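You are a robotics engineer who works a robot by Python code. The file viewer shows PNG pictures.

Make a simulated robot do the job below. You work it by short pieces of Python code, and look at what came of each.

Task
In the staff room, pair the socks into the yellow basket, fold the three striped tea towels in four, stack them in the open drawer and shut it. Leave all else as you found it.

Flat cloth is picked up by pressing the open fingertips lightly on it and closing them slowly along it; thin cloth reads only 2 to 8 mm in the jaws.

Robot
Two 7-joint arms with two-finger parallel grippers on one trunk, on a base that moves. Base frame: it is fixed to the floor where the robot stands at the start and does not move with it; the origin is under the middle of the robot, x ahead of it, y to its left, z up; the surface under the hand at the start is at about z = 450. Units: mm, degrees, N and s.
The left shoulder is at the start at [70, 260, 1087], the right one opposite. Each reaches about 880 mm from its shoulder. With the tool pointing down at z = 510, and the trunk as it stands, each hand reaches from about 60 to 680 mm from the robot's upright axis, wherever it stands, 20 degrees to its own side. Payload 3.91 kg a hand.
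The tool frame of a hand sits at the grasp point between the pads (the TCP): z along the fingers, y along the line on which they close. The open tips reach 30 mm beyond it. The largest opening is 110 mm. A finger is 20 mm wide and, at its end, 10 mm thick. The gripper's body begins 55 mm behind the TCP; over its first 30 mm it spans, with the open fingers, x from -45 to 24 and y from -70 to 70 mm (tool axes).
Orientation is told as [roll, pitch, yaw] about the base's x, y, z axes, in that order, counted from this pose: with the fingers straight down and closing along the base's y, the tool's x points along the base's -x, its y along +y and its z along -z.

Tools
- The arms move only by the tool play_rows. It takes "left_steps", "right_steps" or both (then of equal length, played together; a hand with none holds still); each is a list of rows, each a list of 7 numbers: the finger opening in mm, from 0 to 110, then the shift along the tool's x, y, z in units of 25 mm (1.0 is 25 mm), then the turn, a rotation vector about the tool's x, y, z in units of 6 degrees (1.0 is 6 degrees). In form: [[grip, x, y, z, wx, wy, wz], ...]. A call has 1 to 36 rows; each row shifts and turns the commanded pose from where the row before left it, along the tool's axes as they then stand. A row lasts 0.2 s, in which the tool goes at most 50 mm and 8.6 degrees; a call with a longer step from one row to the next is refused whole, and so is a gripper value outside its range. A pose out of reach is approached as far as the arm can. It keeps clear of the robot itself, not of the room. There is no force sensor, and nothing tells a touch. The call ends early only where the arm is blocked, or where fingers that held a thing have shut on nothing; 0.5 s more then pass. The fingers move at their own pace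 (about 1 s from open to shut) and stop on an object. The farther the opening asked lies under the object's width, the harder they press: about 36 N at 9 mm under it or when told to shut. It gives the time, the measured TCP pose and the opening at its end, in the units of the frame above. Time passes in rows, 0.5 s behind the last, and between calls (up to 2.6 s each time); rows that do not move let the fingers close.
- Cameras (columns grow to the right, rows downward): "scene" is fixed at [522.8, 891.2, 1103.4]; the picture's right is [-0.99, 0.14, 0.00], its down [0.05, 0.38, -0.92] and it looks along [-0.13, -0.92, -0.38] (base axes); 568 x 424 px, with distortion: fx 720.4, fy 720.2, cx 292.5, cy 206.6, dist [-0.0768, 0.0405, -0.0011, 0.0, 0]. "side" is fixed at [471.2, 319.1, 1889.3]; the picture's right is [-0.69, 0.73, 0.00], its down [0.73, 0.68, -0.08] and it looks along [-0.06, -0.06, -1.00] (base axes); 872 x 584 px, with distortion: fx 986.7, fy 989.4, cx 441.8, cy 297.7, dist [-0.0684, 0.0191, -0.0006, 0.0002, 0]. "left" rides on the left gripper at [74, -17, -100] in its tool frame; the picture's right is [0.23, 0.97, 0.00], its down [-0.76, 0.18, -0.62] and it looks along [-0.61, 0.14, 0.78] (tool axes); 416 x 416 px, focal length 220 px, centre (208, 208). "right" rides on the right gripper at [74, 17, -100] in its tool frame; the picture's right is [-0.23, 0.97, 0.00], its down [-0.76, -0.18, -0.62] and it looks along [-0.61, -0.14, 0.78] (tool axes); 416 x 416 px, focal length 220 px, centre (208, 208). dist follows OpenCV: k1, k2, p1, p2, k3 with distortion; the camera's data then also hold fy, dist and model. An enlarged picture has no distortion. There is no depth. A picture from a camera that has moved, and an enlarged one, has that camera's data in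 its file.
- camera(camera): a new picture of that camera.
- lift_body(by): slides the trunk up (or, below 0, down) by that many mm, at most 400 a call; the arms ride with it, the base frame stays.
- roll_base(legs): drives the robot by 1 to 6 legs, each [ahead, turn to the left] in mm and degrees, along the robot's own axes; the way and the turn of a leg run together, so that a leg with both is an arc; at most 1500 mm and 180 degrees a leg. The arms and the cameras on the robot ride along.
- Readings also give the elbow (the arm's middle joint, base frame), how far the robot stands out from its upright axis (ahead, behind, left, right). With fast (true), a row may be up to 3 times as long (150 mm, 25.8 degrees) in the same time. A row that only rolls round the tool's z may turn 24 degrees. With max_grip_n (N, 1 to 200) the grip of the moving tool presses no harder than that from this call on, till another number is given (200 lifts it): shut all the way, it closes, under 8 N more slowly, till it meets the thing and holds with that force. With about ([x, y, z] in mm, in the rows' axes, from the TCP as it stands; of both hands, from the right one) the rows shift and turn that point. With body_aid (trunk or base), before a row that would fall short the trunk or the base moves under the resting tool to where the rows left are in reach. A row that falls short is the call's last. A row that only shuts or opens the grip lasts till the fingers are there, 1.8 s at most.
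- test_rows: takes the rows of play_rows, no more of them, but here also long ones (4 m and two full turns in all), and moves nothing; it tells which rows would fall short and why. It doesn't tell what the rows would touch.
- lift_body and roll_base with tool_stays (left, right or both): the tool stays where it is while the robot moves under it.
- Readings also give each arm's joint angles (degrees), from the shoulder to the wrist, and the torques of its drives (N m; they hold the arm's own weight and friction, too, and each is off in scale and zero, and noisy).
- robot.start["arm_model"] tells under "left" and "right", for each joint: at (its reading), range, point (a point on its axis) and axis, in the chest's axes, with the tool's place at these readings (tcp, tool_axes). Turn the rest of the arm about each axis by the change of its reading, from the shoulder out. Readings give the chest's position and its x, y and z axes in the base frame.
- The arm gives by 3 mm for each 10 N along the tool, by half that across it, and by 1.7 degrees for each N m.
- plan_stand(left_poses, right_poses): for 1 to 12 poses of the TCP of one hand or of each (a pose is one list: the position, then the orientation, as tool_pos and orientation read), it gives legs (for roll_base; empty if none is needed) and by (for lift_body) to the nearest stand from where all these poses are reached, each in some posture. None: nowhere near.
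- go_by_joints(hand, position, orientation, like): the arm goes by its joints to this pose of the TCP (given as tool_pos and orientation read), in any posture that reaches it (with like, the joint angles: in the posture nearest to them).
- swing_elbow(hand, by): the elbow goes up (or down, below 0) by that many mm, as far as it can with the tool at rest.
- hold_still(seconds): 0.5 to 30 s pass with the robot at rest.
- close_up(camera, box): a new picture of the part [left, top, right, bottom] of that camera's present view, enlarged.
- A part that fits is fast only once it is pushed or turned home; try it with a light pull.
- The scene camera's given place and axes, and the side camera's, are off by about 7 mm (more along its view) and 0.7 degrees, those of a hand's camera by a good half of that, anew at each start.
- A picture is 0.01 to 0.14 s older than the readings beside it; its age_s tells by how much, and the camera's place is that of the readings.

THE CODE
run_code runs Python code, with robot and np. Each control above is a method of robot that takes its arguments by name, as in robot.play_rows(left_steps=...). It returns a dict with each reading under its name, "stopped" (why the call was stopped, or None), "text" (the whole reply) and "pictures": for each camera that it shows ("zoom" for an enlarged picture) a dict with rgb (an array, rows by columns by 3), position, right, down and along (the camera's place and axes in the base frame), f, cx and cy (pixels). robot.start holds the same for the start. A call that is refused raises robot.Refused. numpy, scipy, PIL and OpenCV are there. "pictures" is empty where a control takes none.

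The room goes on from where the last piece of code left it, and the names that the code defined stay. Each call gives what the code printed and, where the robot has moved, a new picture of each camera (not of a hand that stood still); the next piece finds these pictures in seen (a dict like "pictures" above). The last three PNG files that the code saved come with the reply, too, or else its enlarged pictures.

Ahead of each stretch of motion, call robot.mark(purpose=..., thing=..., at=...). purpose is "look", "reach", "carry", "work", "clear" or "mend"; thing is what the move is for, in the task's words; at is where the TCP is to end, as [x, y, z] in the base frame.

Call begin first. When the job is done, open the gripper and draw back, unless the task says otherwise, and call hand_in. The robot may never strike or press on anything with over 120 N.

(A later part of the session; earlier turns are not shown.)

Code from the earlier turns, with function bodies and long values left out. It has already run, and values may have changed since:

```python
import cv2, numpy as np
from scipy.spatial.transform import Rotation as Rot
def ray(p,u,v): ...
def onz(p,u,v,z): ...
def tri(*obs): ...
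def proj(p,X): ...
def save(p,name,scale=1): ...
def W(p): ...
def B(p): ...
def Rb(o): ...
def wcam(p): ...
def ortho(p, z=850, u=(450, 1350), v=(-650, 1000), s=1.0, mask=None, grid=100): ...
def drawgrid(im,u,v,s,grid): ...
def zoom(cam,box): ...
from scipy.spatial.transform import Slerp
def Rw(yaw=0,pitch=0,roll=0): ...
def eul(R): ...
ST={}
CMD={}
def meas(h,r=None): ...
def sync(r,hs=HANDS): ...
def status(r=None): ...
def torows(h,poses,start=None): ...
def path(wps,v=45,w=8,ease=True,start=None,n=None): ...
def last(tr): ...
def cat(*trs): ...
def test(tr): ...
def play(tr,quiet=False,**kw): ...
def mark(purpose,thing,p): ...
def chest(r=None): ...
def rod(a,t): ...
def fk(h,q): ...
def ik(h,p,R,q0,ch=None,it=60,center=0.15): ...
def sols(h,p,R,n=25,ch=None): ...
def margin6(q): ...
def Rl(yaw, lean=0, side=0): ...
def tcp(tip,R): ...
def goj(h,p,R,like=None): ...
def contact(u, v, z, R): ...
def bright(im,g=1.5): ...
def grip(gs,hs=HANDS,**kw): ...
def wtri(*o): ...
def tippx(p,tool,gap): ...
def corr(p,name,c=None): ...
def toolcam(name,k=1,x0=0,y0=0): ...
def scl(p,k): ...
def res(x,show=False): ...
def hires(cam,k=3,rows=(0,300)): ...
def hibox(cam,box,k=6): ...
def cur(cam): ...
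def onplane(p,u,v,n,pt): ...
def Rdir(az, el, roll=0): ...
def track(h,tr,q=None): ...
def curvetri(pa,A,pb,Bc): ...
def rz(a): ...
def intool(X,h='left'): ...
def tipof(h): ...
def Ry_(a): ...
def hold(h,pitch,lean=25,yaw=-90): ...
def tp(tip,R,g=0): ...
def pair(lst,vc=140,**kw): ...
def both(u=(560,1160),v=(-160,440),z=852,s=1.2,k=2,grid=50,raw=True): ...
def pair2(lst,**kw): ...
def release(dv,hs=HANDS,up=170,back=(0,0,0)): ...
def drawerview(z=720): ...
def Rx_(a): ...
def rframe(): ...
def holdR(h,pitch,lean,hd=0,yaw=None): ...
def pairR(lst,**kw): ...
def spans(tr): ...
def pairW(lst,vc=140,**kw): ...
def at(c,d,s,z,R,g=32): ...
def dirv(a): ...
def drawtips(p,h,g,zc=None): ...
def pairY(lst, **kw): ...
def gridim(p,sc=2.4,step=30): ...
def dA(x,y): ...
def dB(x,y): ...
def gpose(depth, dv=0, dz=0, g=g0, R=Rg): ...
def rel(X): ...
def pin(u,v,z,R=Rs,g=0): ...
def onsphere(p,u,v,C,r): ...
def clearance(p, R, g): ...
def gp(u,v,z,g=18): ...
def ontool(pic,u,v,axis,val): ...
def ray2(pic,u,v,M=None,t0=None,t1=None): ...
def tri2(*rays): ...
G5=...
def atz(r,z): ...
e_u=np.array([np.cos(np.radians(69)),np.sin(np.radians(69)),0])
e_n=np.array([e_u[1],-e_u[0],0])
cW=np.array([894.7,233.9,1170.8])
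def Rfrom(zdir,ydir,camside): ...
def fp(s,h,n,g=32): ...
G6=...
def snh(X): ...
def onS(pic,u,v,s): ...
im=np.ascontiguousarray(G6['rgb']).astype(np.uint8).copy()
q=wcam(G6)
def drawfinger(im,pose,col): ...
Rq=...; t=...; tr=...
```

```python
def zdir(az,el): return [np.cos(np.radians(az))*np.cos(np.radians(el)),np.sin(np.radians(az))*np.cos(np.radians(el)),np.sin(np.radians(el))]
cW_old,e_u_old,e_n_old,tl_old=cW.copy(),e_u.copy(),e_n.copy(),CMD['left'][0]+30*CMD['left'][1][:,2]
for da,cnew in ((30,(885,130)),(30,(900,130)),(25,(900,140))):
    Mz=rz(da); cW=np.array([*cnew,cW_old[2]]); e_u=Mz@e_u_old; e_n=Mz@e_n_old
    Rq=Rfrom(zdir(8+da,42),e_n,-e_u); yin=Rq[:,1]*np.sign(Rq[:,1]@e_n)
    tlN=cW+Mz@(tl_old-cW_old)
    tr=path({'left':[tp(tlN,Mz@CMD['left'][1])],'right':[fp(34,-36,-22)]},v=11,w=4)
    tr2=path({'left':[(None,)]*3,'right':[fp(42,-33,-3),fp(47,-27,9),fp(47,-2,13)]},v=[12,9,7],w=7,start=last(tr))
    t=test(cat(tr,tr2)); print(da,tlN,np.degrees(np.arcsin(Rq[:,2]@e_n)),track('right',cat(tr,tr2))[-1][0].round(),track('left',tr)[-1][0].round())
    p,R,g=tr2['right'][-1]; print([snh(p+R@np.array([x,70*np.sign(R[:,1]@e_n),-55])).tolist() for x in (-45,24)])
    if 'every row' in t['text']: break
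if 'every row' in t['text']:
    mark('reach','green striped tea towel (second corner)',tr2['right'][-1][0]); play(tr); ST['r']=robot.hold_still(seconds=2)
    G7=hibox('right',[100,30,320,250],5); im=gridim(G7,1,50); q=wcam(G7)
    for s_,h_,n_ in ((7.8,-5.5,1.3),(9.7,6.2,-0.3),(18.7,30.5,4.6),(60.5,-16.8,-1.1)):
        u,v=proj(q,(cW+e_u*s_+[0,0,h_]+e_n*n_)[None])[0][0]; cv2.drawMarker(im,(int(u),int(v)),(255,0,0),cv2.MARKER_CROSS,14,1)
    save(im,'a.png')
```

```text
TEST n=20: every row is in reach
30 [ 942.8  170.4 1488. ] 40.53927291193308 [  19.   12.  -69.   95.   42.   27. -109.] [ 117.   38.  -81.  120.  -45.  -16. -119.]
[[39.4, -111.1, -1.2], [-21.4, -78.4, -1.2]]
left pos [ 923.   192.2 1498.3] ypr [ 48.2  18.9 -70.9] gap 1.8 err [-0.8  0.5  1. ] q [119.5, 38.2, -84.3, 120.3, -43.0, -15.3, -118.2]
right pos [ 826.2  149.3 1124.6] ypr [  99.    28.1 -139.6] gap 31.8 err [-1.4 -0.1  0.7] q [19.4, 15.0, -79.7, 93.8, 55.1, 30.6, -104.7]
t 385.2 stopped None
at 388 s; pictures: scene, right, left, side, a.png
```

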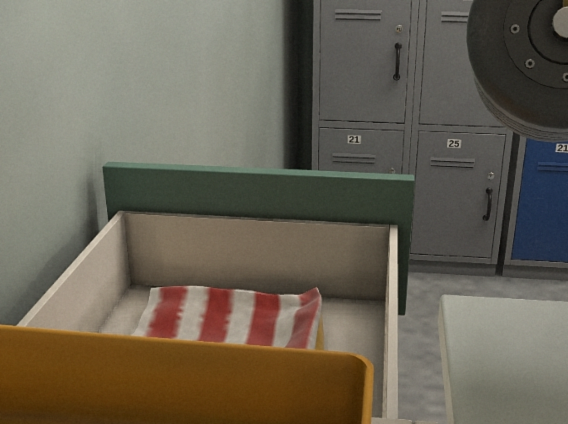

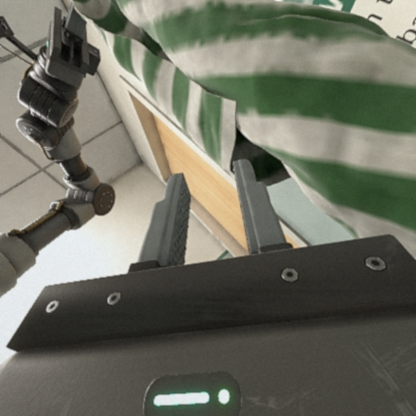

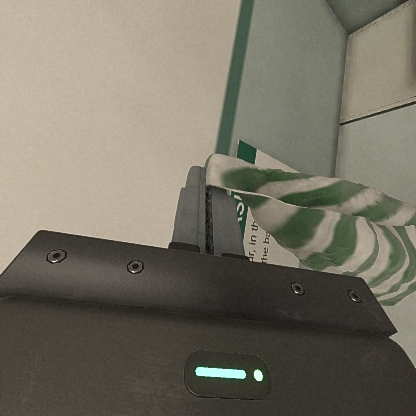

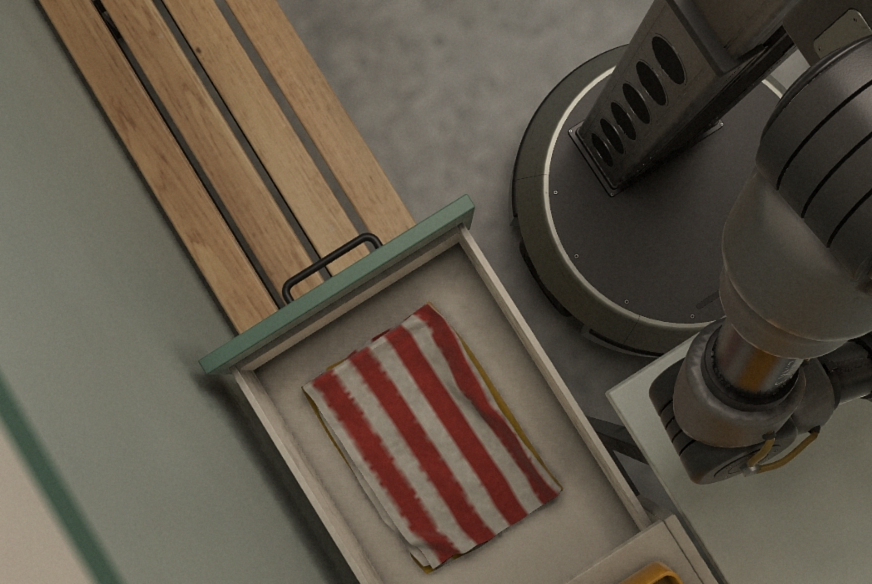

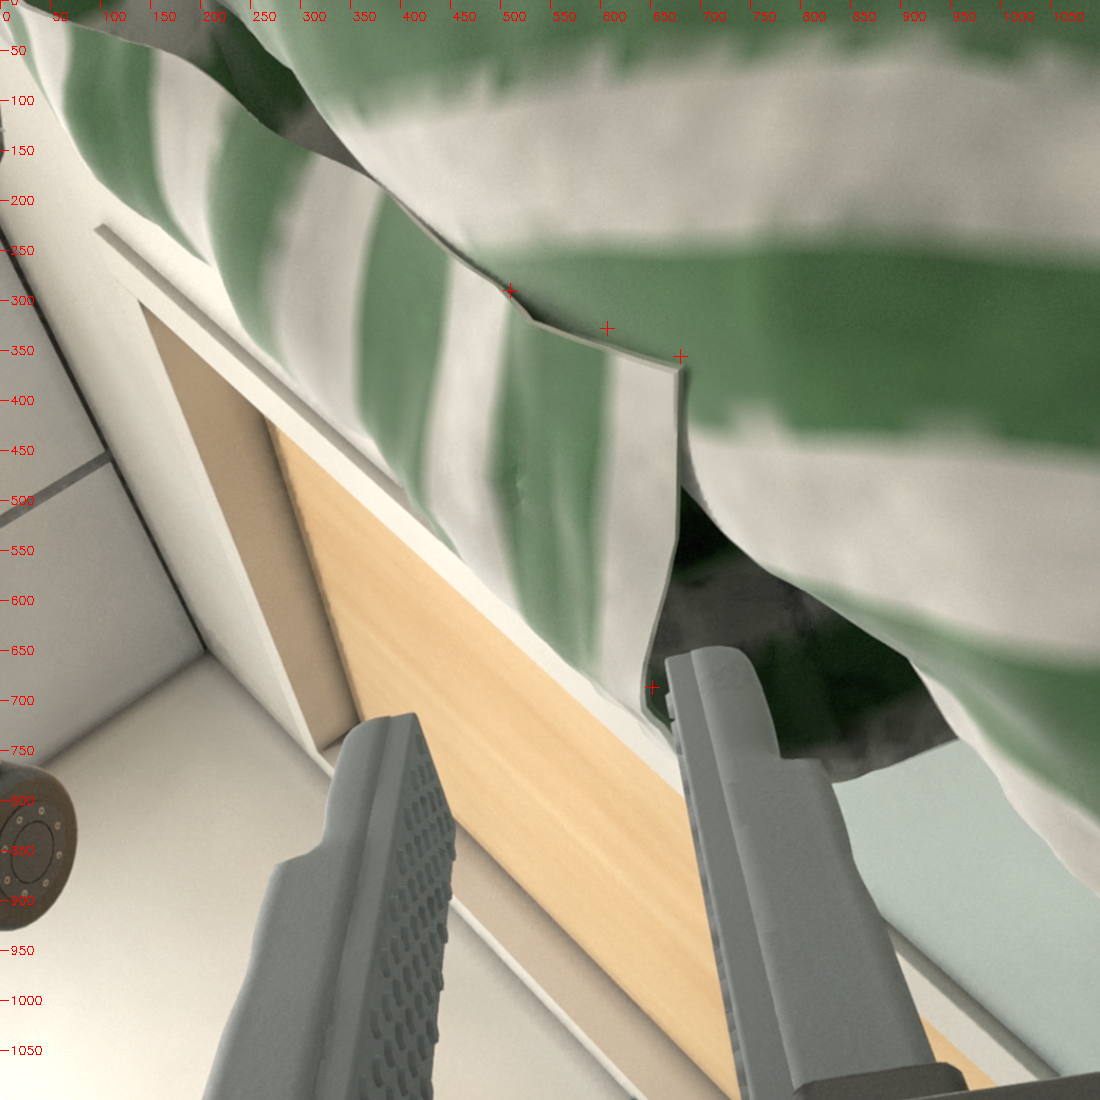

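```python
def onN(pic,u,v,n): o,d=ray2(pic,u,v); return o+d*(n-(o-cW)@e_n)/(d@e_n)
for uv in ((685,490),(760,565),(830,605),(910,660),(1000,790)): print('fold',uv,[snh(onN(G7,*uv,n)).tolist() for n in (0,10,20)])
for uv in ((680,370),(680,450),(677,540),(660,610),(645,700)): print('edge',uv,[snh(onN(G7,*uv,n)).tolist() for n in (-1,2)])
print('rear',[snh(onS(G7,880,768,s)).tolist() for s in (50,65,80)])
im=np.ascontiguousarray(G7['rgb']).astype(np.uint8).copy(); q=wcam(G7)
drawfinger(im,fp(44,-26,9),(255,0,0)); drawfinger(im,fp(44,0,13),(0,0,255)); save(im[150:900,350:1100],'a.png',1.3)
```

```text
fold (685, 490) [[23.7, -12.3, 0.0], [33.2, -5.5, 10.0], [42.7, 1.2, 20.0]]
fold (760, 565) [[25.9, -27.5, 0.0], [35.6, -22.1, 10.0], [45.3, -16.8, 20.0]]
fold (830, 605) [[23.8, -39.3, 0.0], [33.3, -35.1, 10.0], [42.8, -30.8, 20.0]]
fold (910, 660) [[22.7, -52.4, 0.0], [32.1, -49.4, 10.0], [41.5, -46.4, 20.0]]
fold (1000, 790) [[30.4, -71.2, -0.0], [40.5, -69.9, 10.0], [50.7, -68.6, 20.0]]
edge (680, 370) [[7.6, -7.5, -1.0], [10.0, -5.3, 2.0]]
edge (680, 450) [[17.8, -10.5, -1.0], [20.5, -8.4, 2.0]]
edge (677, 540) [[31.0, -13.9, -1.0], [34.1, -11.9, 2.0]]
edge (660, 610) [[44.8, -14.2, -1.0], [48.3, -12.2, 2.0]]
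edge (645, 700) [[64.5, -16.0, -1.0], [68.5, -14.1, 2.0]]
rear [[50.0, -54.4, 7.6], [65.0, -50.8, 21.1], [80.0, -47.3, 34.5]]
at 388 s; pictures: a.png
```

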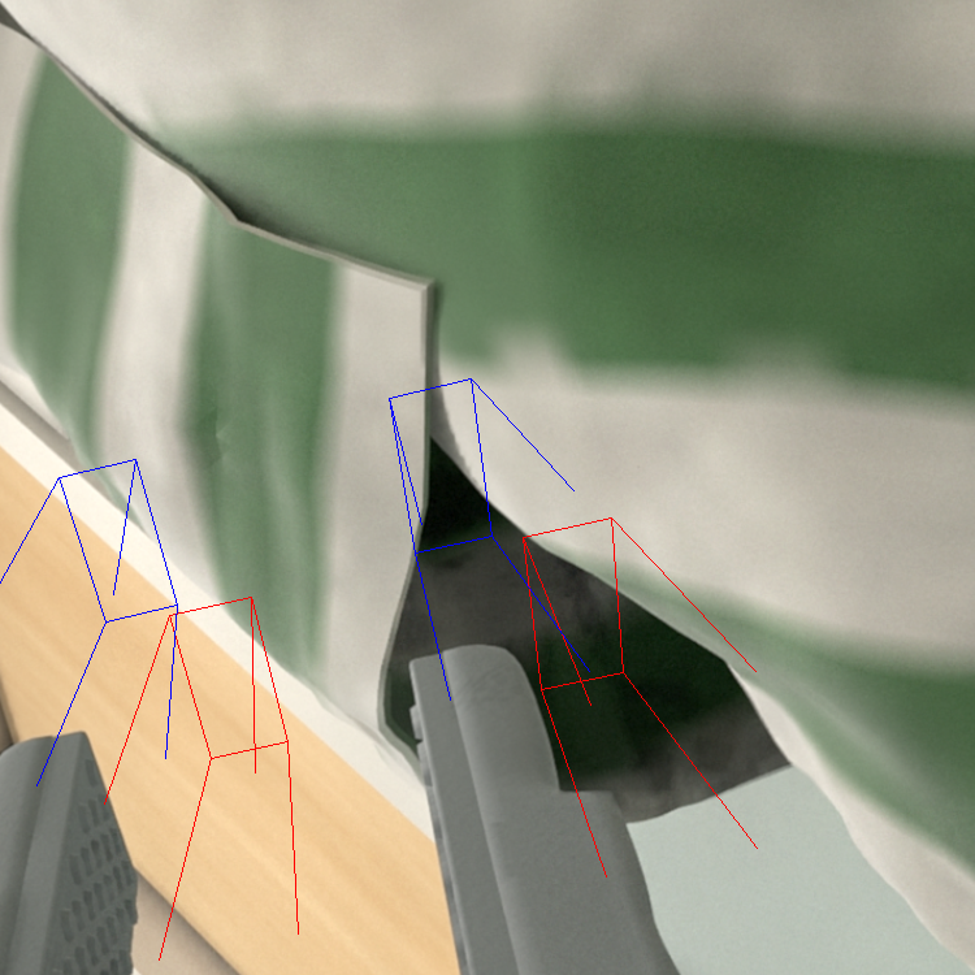

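```python
tr=path({'right':[fp(44,-35,-3),fp(49,-27,9),fp(48,-3,11)]},v=[12,9,7],w=7); t=test(tr)
if 'every row' in t['text']:
    play(tr); G8=hibox('right',[120,50,320,250],5); save(drawtips(G8,'right',32),'a.png')
```

```text
TEST n=8: every row is in reach
left pos [ 923.2  192.2 1498.4] ypr [ 48.1  18.9 -70.9] gap 1.8 err [-0.6  0.6  1.1] q [119.5, 38.2, -84.3, 120.2, -42.9, -15.2, -118.3]
right pos [ 856.9  168.5 1157.4] ypr [  99.4   28.1 -139.6] gap 31.8 err [-1.1  0.2  0.5] q [23.8, 12.8, -78.0, 94.3, 52.1, 25.5, -105.1]
t 390.2 stopped None
at 391 s; pictures: scene, right, side, a.png
```

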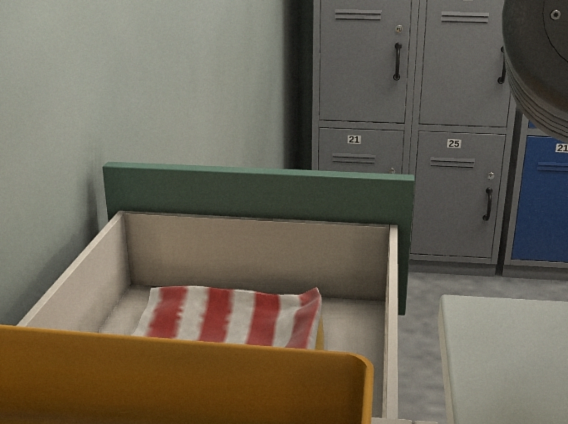

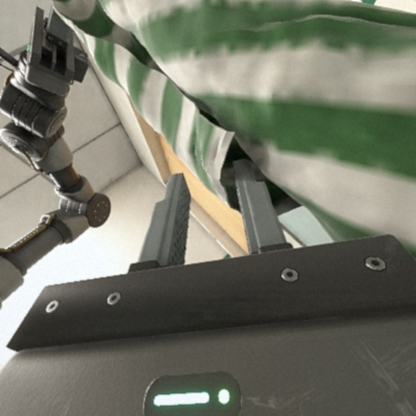

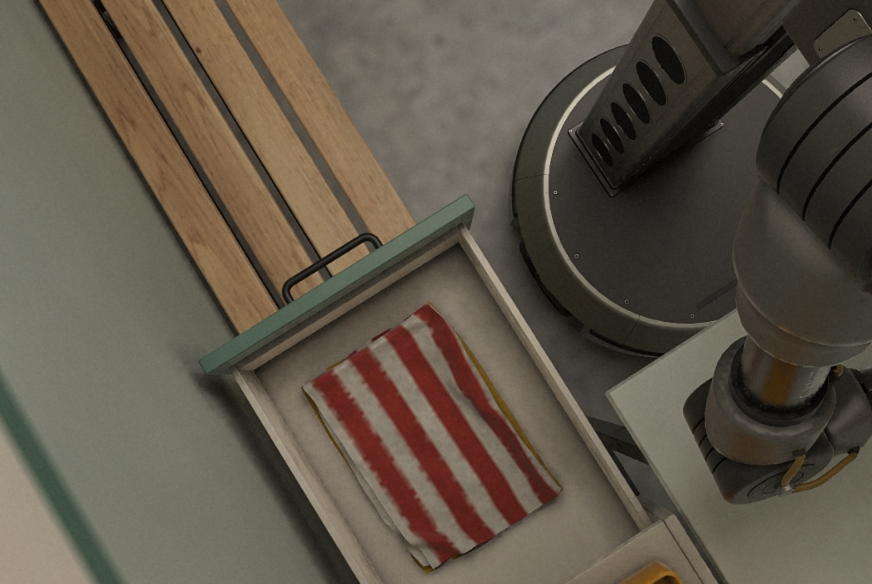

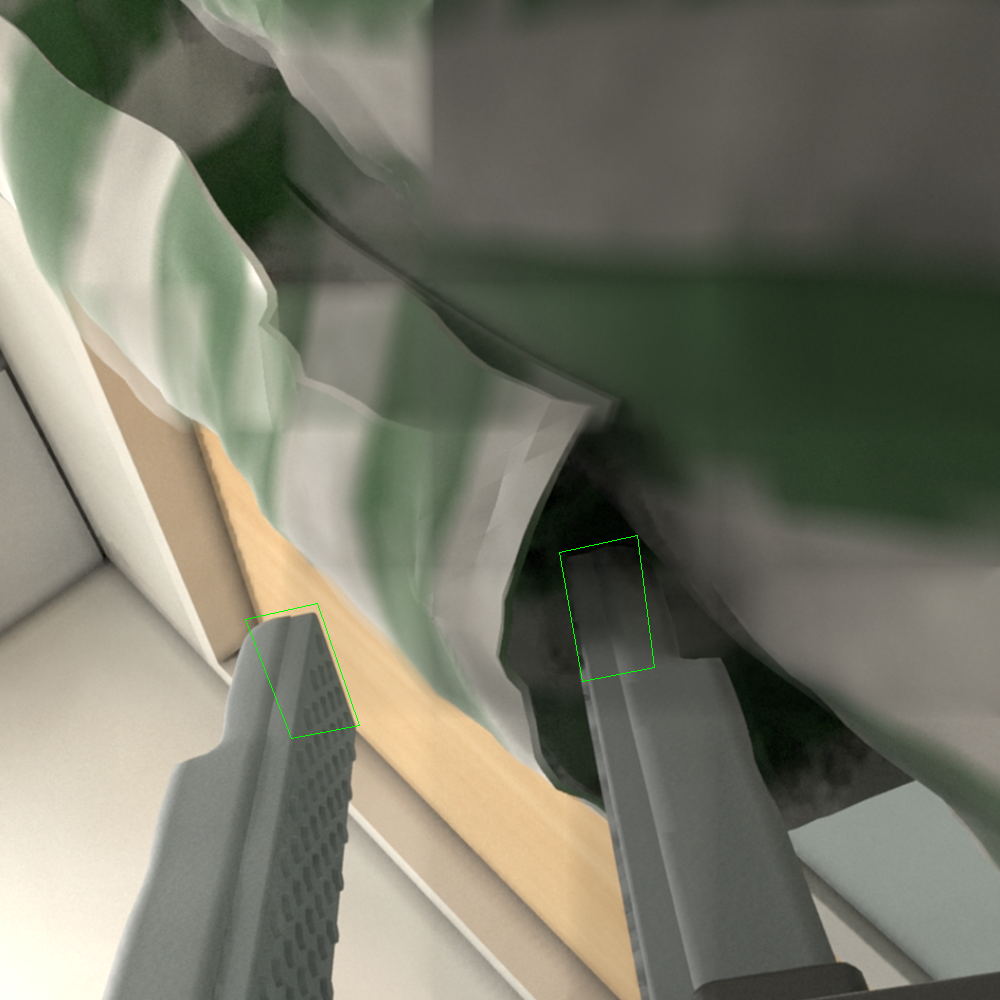

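```python
G8=hibox('right',[150,90,290,230],6); save(drawtips(G8,'right',32),'a.png')
z_=cur('right'); save(bright(z_['rgb']),'b.png',2)
```

```text
at 392 s; pictures: a.png, b.png
```

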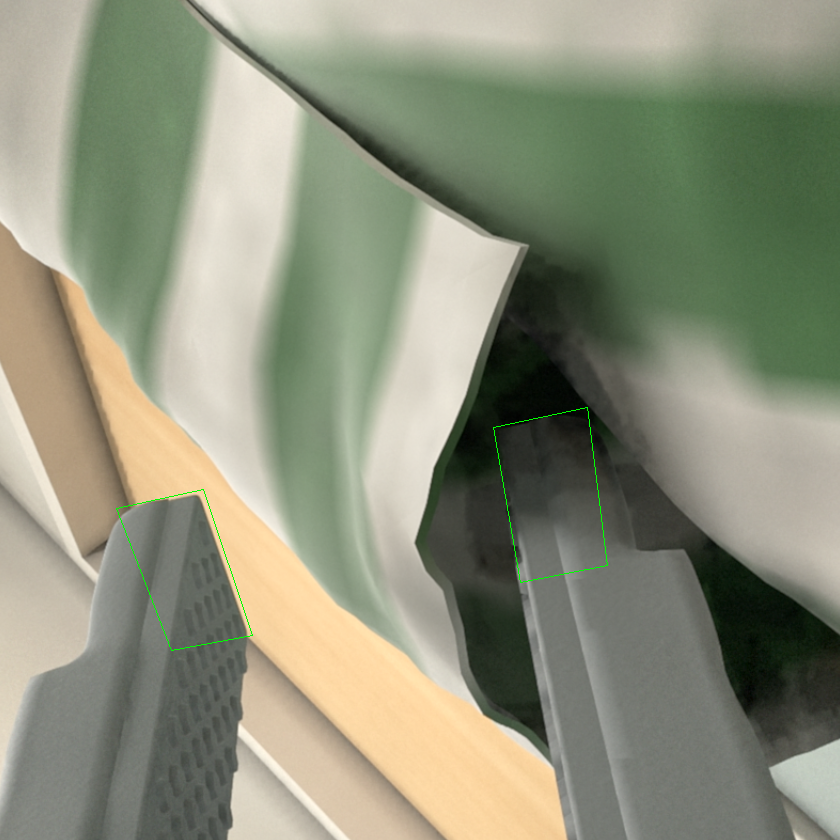

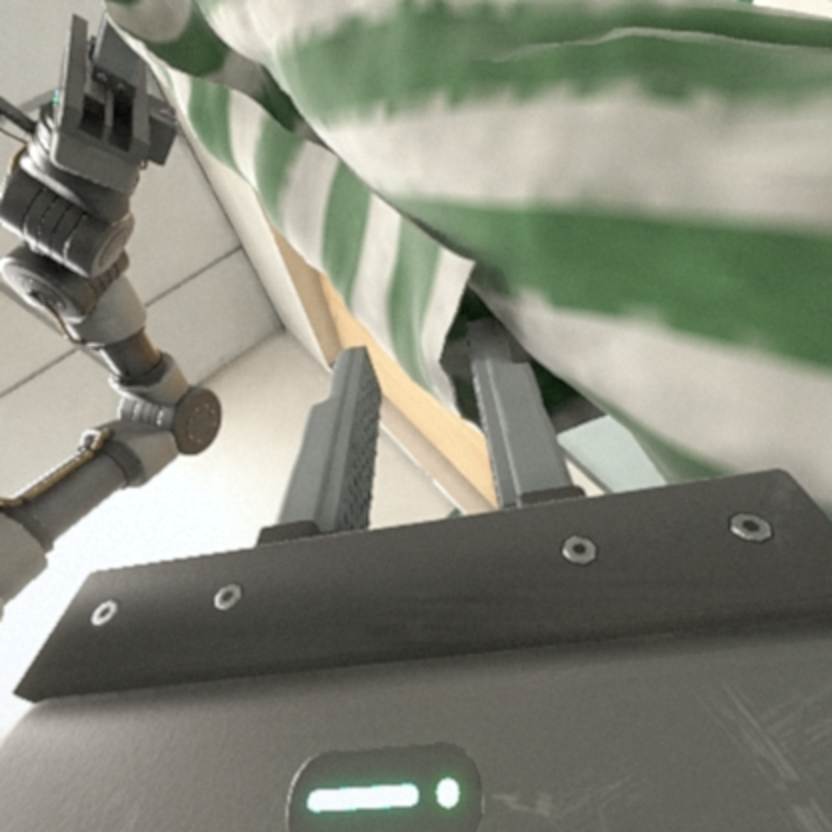

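```python
for uv in ((527,245),(495,320),(470,400),(437,470),(420,540),(450,600),(475,700)):
    print(uv,[(snh(onN(G8,*uv,n)).tolist(),intool(onN(G8,*uv,n),'right').round(0).tolist()) for n in (-2,3,8)])
print('expected corner',intool(cW+e_u*8+[0,0,-7],'right'),'edge',intool(cW+e_u*32+[0,0,-13],'right'),intool(cW+e_u*46+[0,0,-13],'right'))
# stripe scale gives the distance
for a_,b_ in (((422,200),(303,110)),((303,110),(218,35))):
    d1=ray2(G8,*a_)[1]; d2=ray2(G8,*b_)[1]; print(np.degrees(np.arccos(d1@d2)))
for n,a_,b_ in (('corner',(680,370),(527,245)),('15/16',(612,352),(422,200)),('14/15',(510,297),(303,110)),('13/14',(450,250),(218,35))):
    X,e=tri2(ray2(G7,*a_),ray2(G8,*b_)); print(n,e,snh(X),intool(X,'right').round(1))
```

```text
(527, 245) [([5.1, -3.9, -2.0], [38.0, 21.0, 6.0]), ([10.0, -0.6, 3.0], [35.0, 21.0, 13.0]), ([14.9, 2.7, 8.0], [32.0, 22.0, 20.0])]
(495, 320) [([13.8, -2.8, -2.0], [30.0, 18.0, 9.0]), ([19.4, 0.7, 3.0], [27.0, 18.0, 17.0]), ([24.9, 4.1, 8.0], [24.0, 18.0, 25.0])]
(470, 400) [([23.9, -2.3, -2.0], [22.0, 14.0, 13.0]), ([30.1, 1.2, 3.0], [18.0, 14.0, 21.0]), ([36.4, 4.7, 8.0], [14.0, 14.0, 29.0])]
(437, 470) [([35.3, -0.5, -2.0], [12.0, 10.0, 19.0]), ([42.4, 3.1, 3.0], [8.0, 9.0, 27.0]), ([49.4, 6.7, 8.0], [4.0, 9.0, 35.0])]
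(420, 540) [([46.8, -0.4, -2.0], [2.0, 6.0, 23.0]), ([54.6, 3.2, 3.0], [-3.0, 6.0, 32.0]), ([62.5, 6.8, 8.0], [-8.0, 5.0, 40.0])]
(450, 600) [([51.5, -6.1, -2.0], [-4.0, 8.0, 21.0]), ([59.7, -2.9, 3.0], [-10.0, 8.0, 29.0]), ([67.9, 0.3, 8.0], [-16.0, 7.0, 38.0])]
(475, 700) [([63.7, -13.0, -2.0], [-18.0, 9.0, 21.0]), ([72.7, -10.3, 3.0], [-25.0, 8.0, 29.0]), ([81.7, -7.6, 8.0], [-32.0, 8.0, 37.0])]
expected corner [33.5 23.3  5.8] edge [ 9.5 19.5 10.5] [-2.8 15.3 15.6]
5.815703220842813
4.174632057344937
corner [1.3, 1.3] [25.9  9.6 20.4] [25.7 24.  36.7]
15/16 [1.4, 1.4] [32.5 25.7 22.5] [27.5 14.4 51.2]
14/15 [0.4, 0.4] [38.3 52.1 26.1] [34.8  0.3 73.4]
13/14 [0.5, 0.5] [42.5 74.4 31.1] [41.7 -9.8 93.1]
at 392 s; pictures: none, as the robot has not moved
```

```python
G9=hibox('right',[60,30,290,230],4); save(gridim(G9,1.2,50),'a.png')
from scipy.optimize import least_squares
# hem points from G6/G7 (rigid move known)
def r6(u,v): return ray2(G6,u,v,Mz,cW_old,cW)
pts=[]
for n,a_,b_ in (('corner',(717,480),(680,370)),('15/16',(648,427),(612,352)),('14/15',(563,325),(510,297)),('13/14',(513,238),(450,250)),('12/13',(452,118),(385,190)),('11/12',(383,47),(318,155))):
    X,e=tri2(r6(*a_),ray2(G7,*b_)); print(n,snh(X),e); pts.append(X)
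print([round(float(np.linalg.norm(pts[i+1]-pts[i])),1) for i in range(5)])
```

```text
corner [11.4 -4.   3.3] [0.3, 0.3]
15/16 [16.7  9.4  4.1] [0.8, 0.8]
14/15 [20.6 31.7  5.4] [0.3, 0.3]
13/14 [24.4 51.  10.1] [0.1, 0.1]
12/13 [31.7 81.5 20.4] [0.3, 0.3]
11/12 [ 34.4 101.6  20. ] [0.4, 0.4]
[14.4, 22.7, 20.2, 33.0, 20.3]
at 392 s; pictures: a.png
```

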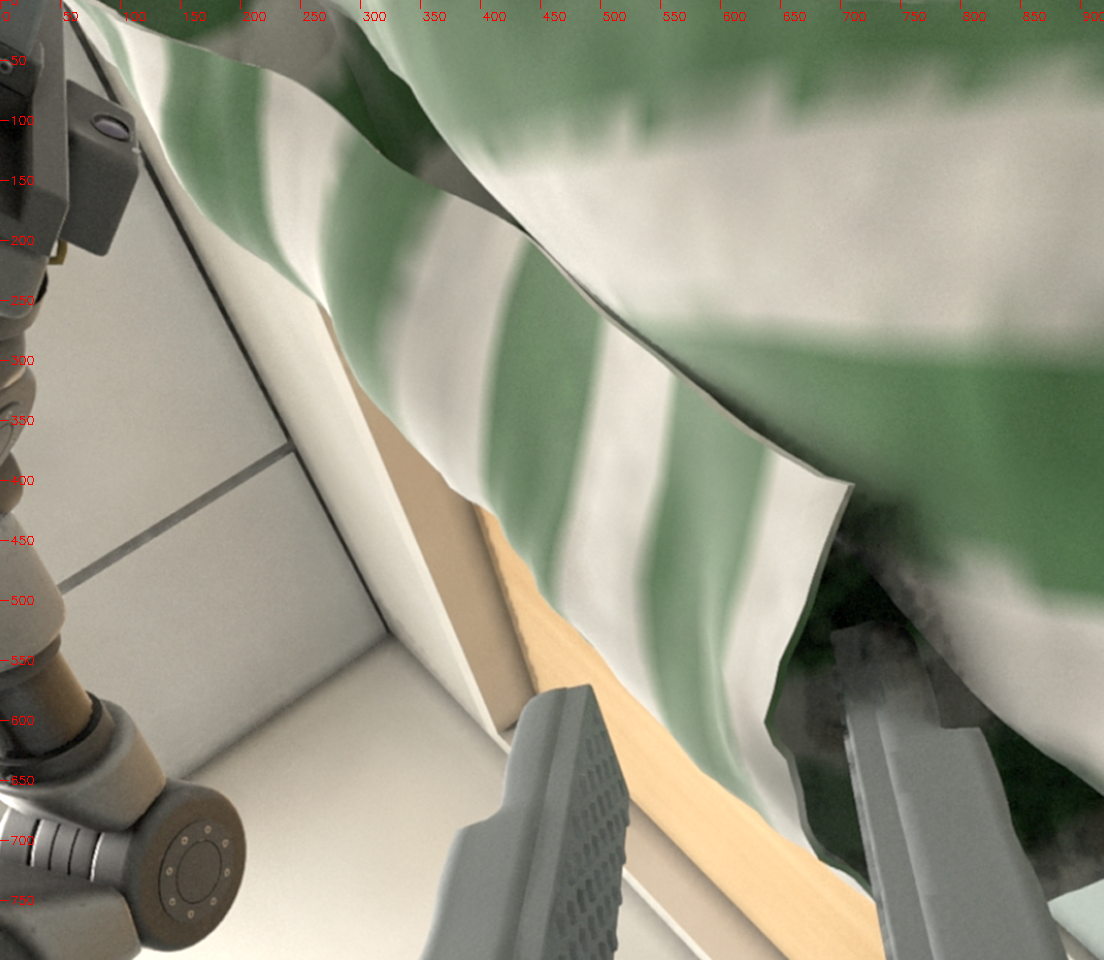

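```python
obs=[(711,404),(645,366),(565,305),(505,255),(442,195),(378,163)]
rays=[ray2(G9,*o) for o in obs]
def res(x):
    r=[]
    for i,(X,(o,d)) in enumerate(zip(pts,rays)):
        Y=X+x[:3]+x[3:6]*i/5; r+=list(np.cross(Y-o,d))
    return np.r_[r,0.25*x[3:6]]
s_=least_squares(res,np.zeros(6)); print(s_.x.round(1),np.abs(s_.fun).max())
for i,X in enumerate(pts): Y=X+s_.x[:3]+s_.x[3:6]*i/5; print(snh(Y),intool(Y,'right').round(1))
for i,(X,(o,d)) in enumerate(zip(pts,rays)): Y=o+d*((X-o)@d); print('nearest',snh(Y)-snh(X))
```

```text
[ 8.7  8.4  9.8 -0.2 -1.7  0.5] 1.2100357428343784
[18.4  5.8 13.3] [30.5 23.  26.7]
[23.3 19.3 13.9] [32.5 14.3 38. ]
[26.9 41.7 15.1] [39.9  1.3 55.2]
[30.4 61.1 19.8] [46.  -7.2 72.5]
[37.3 91.7 30. ] [ 54.4 -19.1 102.1]
[ 39.7 111.9  29.5] [ 61.8 -31.7 116.2]
nearest [-1.5  3.2 -0.6]
nearest [-3.   3.   0.5]
nearest [-3.   0.5  2.6]
nearest [-2.6  0.3  2.3]
nearest [-1.8 -0.1  1.9]
nearest [-1.1 -0.4  1.9]
at 392 s; pictures: none, as the robot has not moved
```

```python
tr=path({'right':[fp(48,11,13)]},v=5); t=test(tr)
if 'every row' in t['text']:
    play(tr); ST['r']=robot.hold_still(seconds=1)
    G10=hibox('right',[150,90,290,230],6); save(drawtips(G10,'right',32),'a.png')
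```

```text
TEST n=4: every row is in reach
left pos [ 923.2  192.1 1498.4] ypr [ 48.1  18.9 -70.9] gap 1.8 err [-0.6  0.5  1.1] q [119.5, 38.2, -84.3, 120.2, -42.9, -15.2, -118.3]
right pos [ 859.   168.9 1172. ] ypr [  99.4   28.1 -139.5] gap 31.8 err [-1.   0.2  1.1] q [24.8, 13.2, -77.9, 96.7, 51.4, 23.3, -106.3]
t 392.7 stopped None
at 394 s; pictures: scene, right, side, a.png
```

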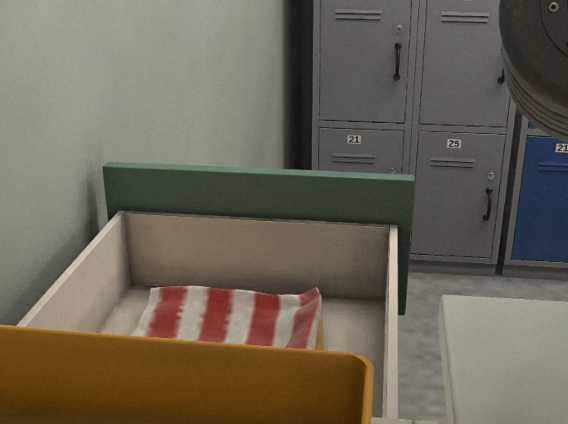

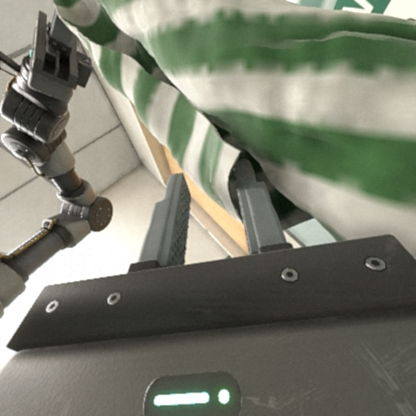

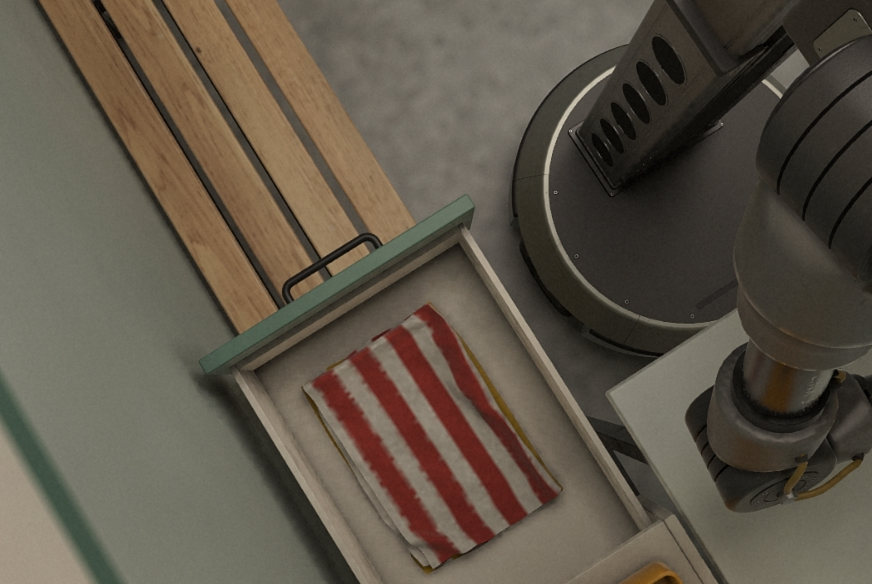

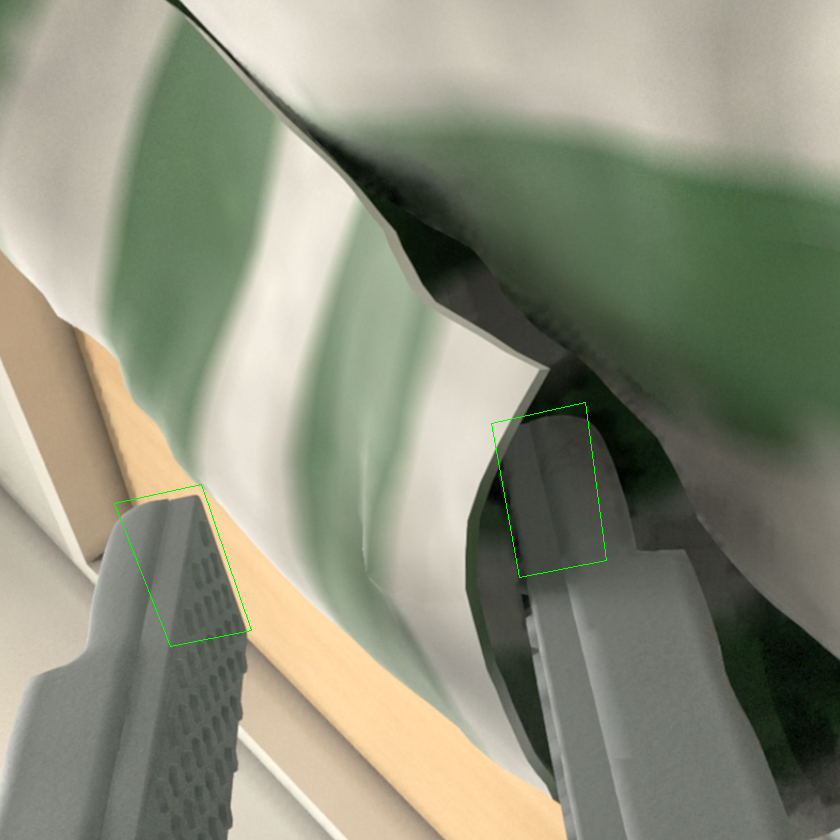

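```python
p0,R0=CMD['right']
tr={'right':[(p0+R0@np.array(d,float),R0,g) for d,g in (((2,0,1),16),((4,0,3),0),((5,0,4),0),((5,0,4),0))]}
mark('work','green striped tea towel (second corner)',tr['right'][-1][0]); play(tr)
G11=hibox('right',[130,70,290,230],5); save(G11['rgb'],'a.png')
```

```text
left pos [ 923.1  192.1 1498.4] ypr [ 48.1  18.9 -70.9] gap 1.8 err [-0.7  0.4  1.1] q [119.5, 38.2, -84.3, 120.2, -42.9, -15.2, -118.3]
right pos [ 862.2  165.9 1177.2] ypr [  99.4   28.1 -139.6] gap 1.8 err [-0.8 -0.3  1.3] q [25.3, 13.6, -77.6, 97.5, 51.1, 22.5, -106.2]
t 394.6 stopped None
at 395 s; pictures: scene, right, side, a.png
```

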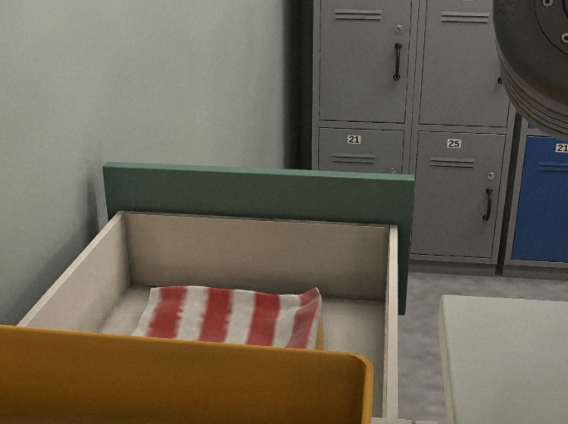

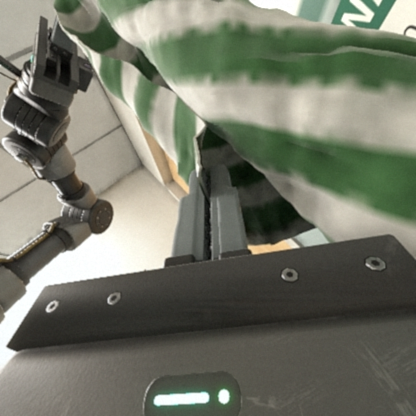

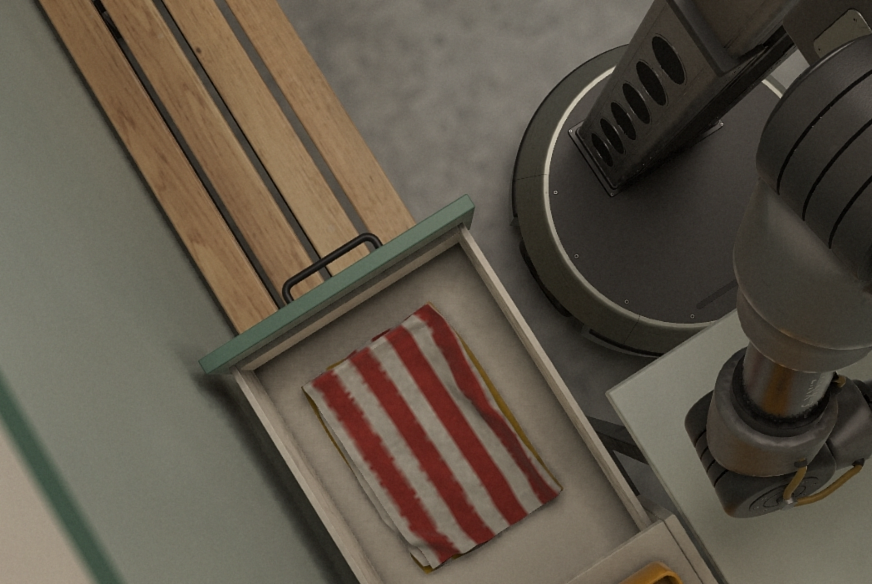

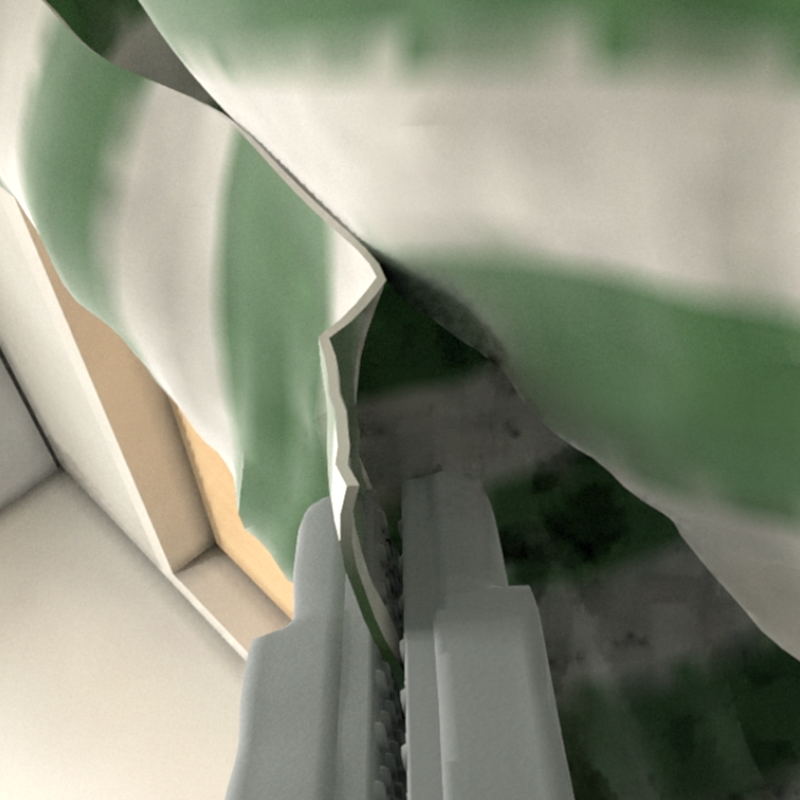

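```python
tL=tipof('left'); tR=tipof('right'); print(tL,tR,np.linalg.norm(tL-tR))
def HL(p,l,y=-270): return holdR('left',p,l,yaw=y)
def HR(p,l,y=-165): return holdR('right',p,l,yaw=y)
R0=CMD['right'][1]; RRh=HR(-74,62); sl=Slerp([0,1],Rot.from_matrix([R0,RRh])); RLh=HL(-74,18); sll=Slerp([0,1],Rot.from_matrix([CMD['left'][1],RLh]))
Lw=[tp([946,190,1484],sll(0.15).as_matrix()),tp([962,245,1470],sll(0.5).as_matrix()),tp([985,282,1458],sll(0.8).as_matrix()),tp([1000,298,1452],RLh)]
Rw_=[tp([866,150,1205],sl(0.1).as_matrix()),tp([880,70,1255],sl(0.42).as_matrix()),tp([945,8,1345],sl(0.75).as_matrix()),tp([1000,-10,1436],RRh)]
trS=path({'left':Lw,'right':Rw_},v=[18,28,28,25],w=7); print(spans(trS)); t=test(trS); o=track('right',trS); print(o[-1], min(x[3][1] for x in o), min(x[3][2] for x in o))
def pairG(lst,vc=144,**kw):
    # rows: (U,z,halfspan,dz of right,skew,(pitchL,leanL,yawL),(pitchR,leanR,yawR))
    L=[];R=[]
    for u,z,s,dz,k,a,b in lst:
        L.append(tp([u+k,vc+s,z],HL(*a))); R.append(tp([u-k,vc-s,z+dz],HR(*b)))
    return path({'left':L,'right':R},**kw)
lay=[(975,1397,154,-16,0,(-64,18),(-74,64)),(890,1347,154,-16,0,(-35,22),(-70,68)),(810,1305,154,-16,0,(-8,25),(-66,72)),(775,1260,154,-16,0,(0,25),(-62,72))]
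lay2=[(730,1205,154,-16,0,(10,28),(-60,72)),(680,1112,154,-16,0,(18,28),(-55,70)),(705,1076,154,-15,3,(10,26),(-50,64)),(790,1003,154,-10,5,(0,22),(-35,52))]
tr1=pairG(lay,start=last(trS),v=[22,30,30,25]); tr2=pairG(lay2,start=last(tr1),v=25)
t2=test(cat(trS,tr1,tr2)); o=track('right',cat(trS,tr1,tr2)); print(min(x[3][1] for x in o),min(x[3][2] for x in o))
```

```text
[ 942.8  170.4 1488. ] [ 880.6  179.9 1196. ] 298.7081102351933
[298, 295, 292, 288, 286, 288, 290, 291, 293, 296, 298, 299, 301, 303, 306, 308, 308]
TEST n=17: every row is in reach
(array([ 86.5,  55.1, -64.7, 106.6, -28.7,  12.9, -88.1]), np.float64(2.53565179164567e-13), np.float64(37.41089187069451), array([ 695.3, -413.4, 1384. ])) -431.21485153282845 1049.4857398397785
TEST n=46: every row is in reach
-483.39727777513224 1049.4857398397785
at 395 s; pictures: scene, side
```

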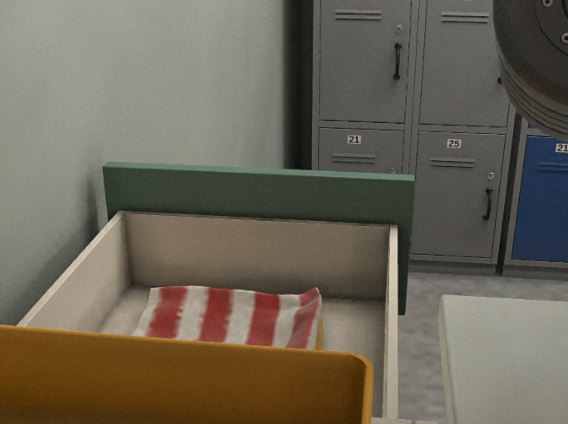

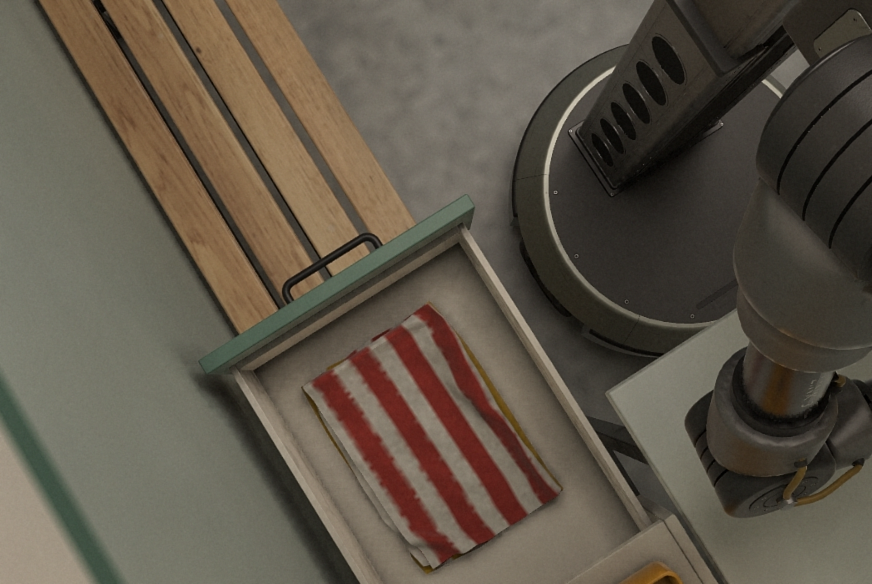

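```python
mark('work','green striped tea towel',trS['right'][-1][0]); play(trS); ST['r']=robot.hold_still(seconds=1.0)
print(W(ST['r']['right_elbow']))
a=hires('left',2,rows=(0,416)); b=hires('right',2,rows=(0,416)); save(np.hstack([a['rgb'],b['rgb']]),'a.png')
```

```text
left pos [ 972.4  307.2 1460.4] ypr [ 72.7   4.8 -74.6] gap 1.8 err [-0.2 -0.   0.5] q [122.8, 41.6, -93.2, 125.7, -59.2, -37.6, -113.2]
right pos [ 986.   -37.3 1440. ] ypr [-112.1   82.7    4.8] gap 1.8 err [-0.4 -0.8  0.1] q [92.9, 56.6, -75.0, 106.8, -22.2, 14.0, -85.7]
t 399.3 stopped None
[ 687.6 -418.2 1404. ]
at 401 s; pictures: scene, right, left, side, a.png
```

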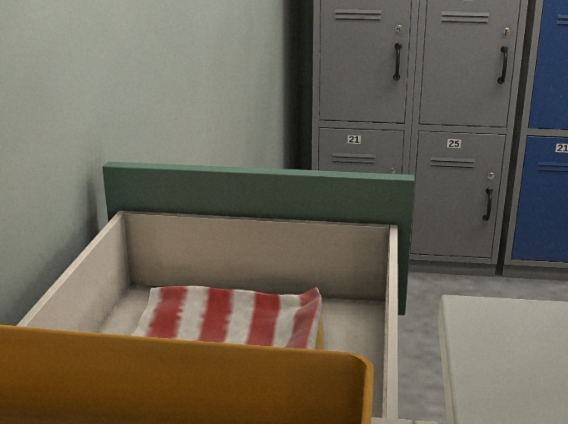

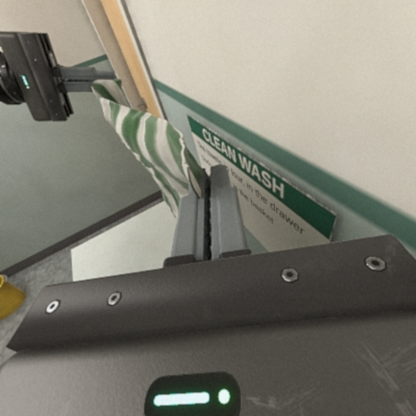

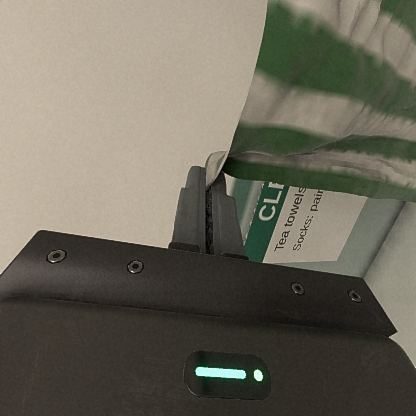

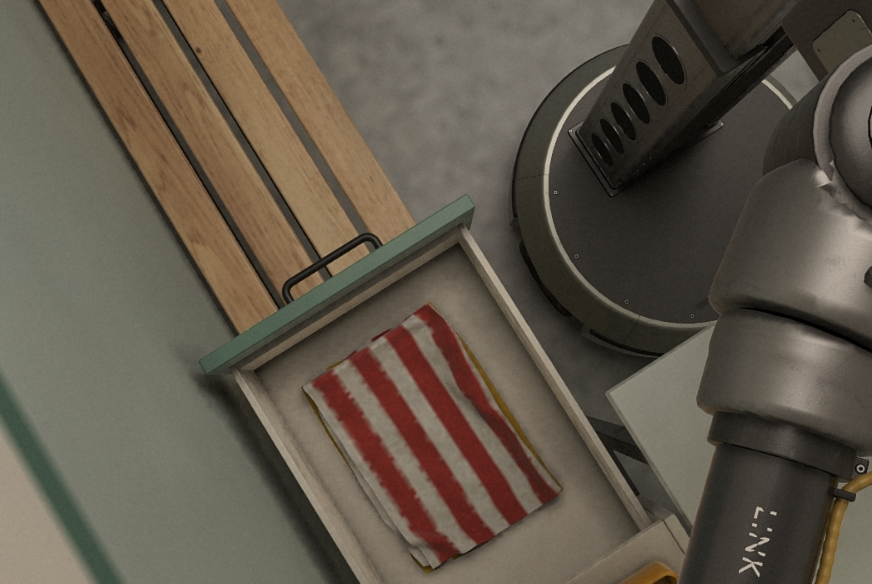

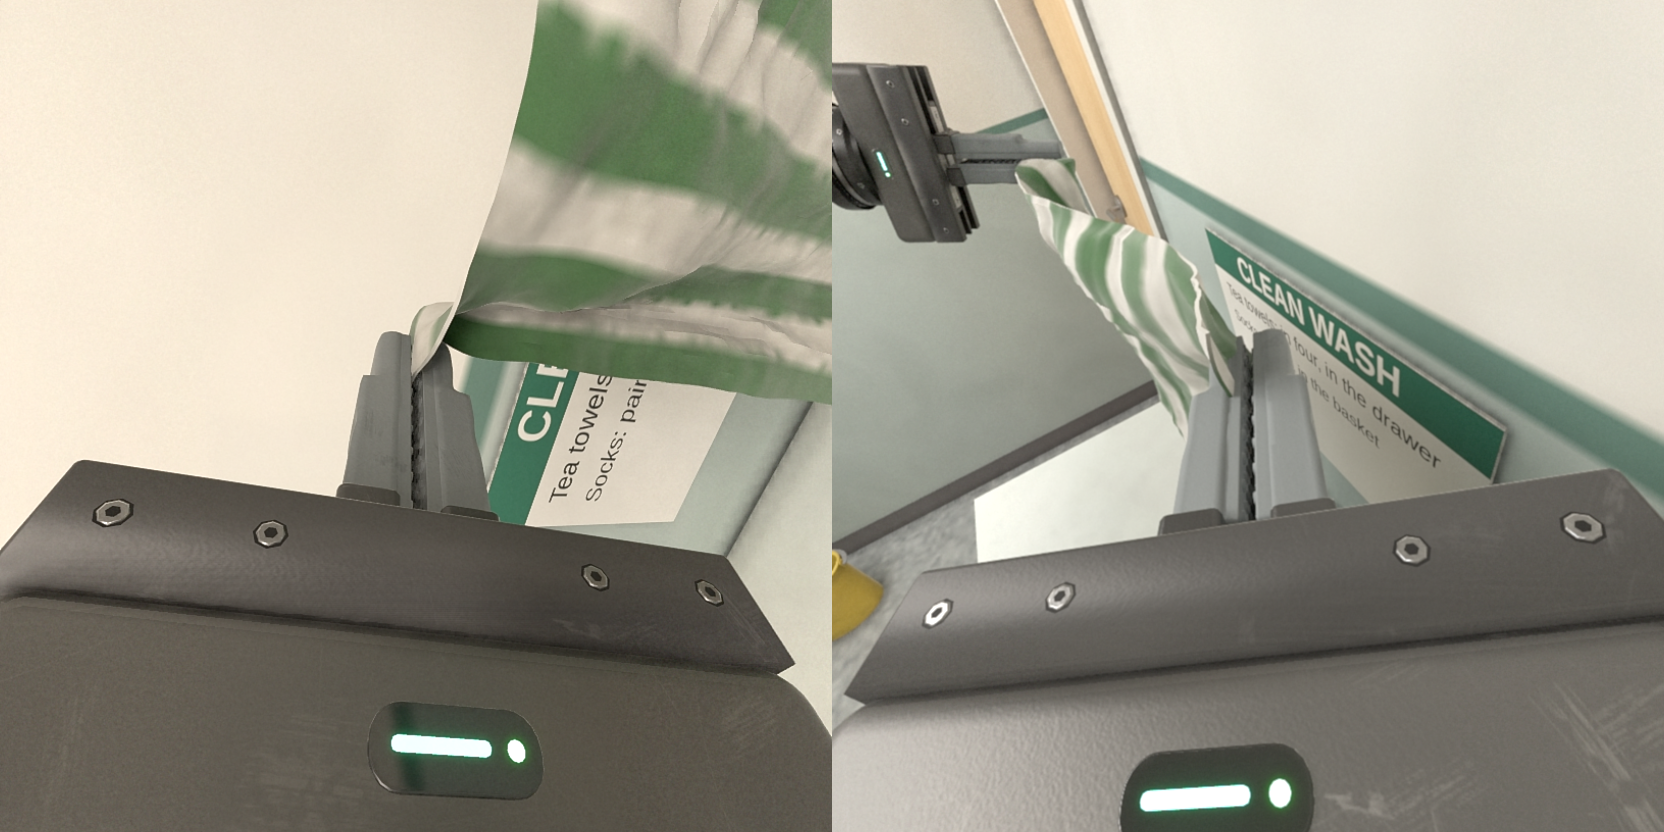

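```python
hs=159
lay=[(1003,1440,hs,-14,0,(-72,18),(-74,62)),(985,1397,hs,-14,0,(-64,18),(-74,62)),(900,1347,hs,-14,0,(-35,22),(-68,62)),(822,1305,hs,-14,0,(-8,25),(-60,62)),(785,1260,hs,-14,0,(0,25),(-52,62))]
lay2=[(740,1205,hs,-14,0,(10,28),(-42,60)),(685,1112,hs,-14,0,(18,28),(-32,56)),(710,1076,hs,-13,3,(10,26),(-30,52)),(795,1003,hs,-9,5,(0,22),(-22,45))]
tr1=pairG(lay,v=[10,22,30,30,25]); tr2=pairG(lay2,start=last(tr1),v=25)
t=test(cat(tr1,tr2)); o=track('right',cat(tr1,tr2)); print([int(x[3][1]) for x in o])
if 'every row' in t['text']:
    mark('work','green striped tea towel',tr1['left'][-1][0]); play(tr1); print(W(ST['r']['right_elbow'])); both(u=(660,1160),v=(-120,400),s=1.5)
```

```text
TEST n=29: right hand would fall short: row 14, 15, 16, 17, 18, 19 (row 14: joint 4 at its end (1 is at the shoulder); short by 7.0 mm and 1.0 degrees; another posture of the arm reaches the last pose; with body_aid the robot looks for a place from which the rows are in reach)
[-418, -419, -424, -429, -436, -445, -453, -460, -466, -472, -476, -479, -481, -481, -482, -484, -485, -485, -486, -485, -484, -481, -475, -468, -462, -454, -445, -436, -431]
at 402 s; pictures: scene, side
```

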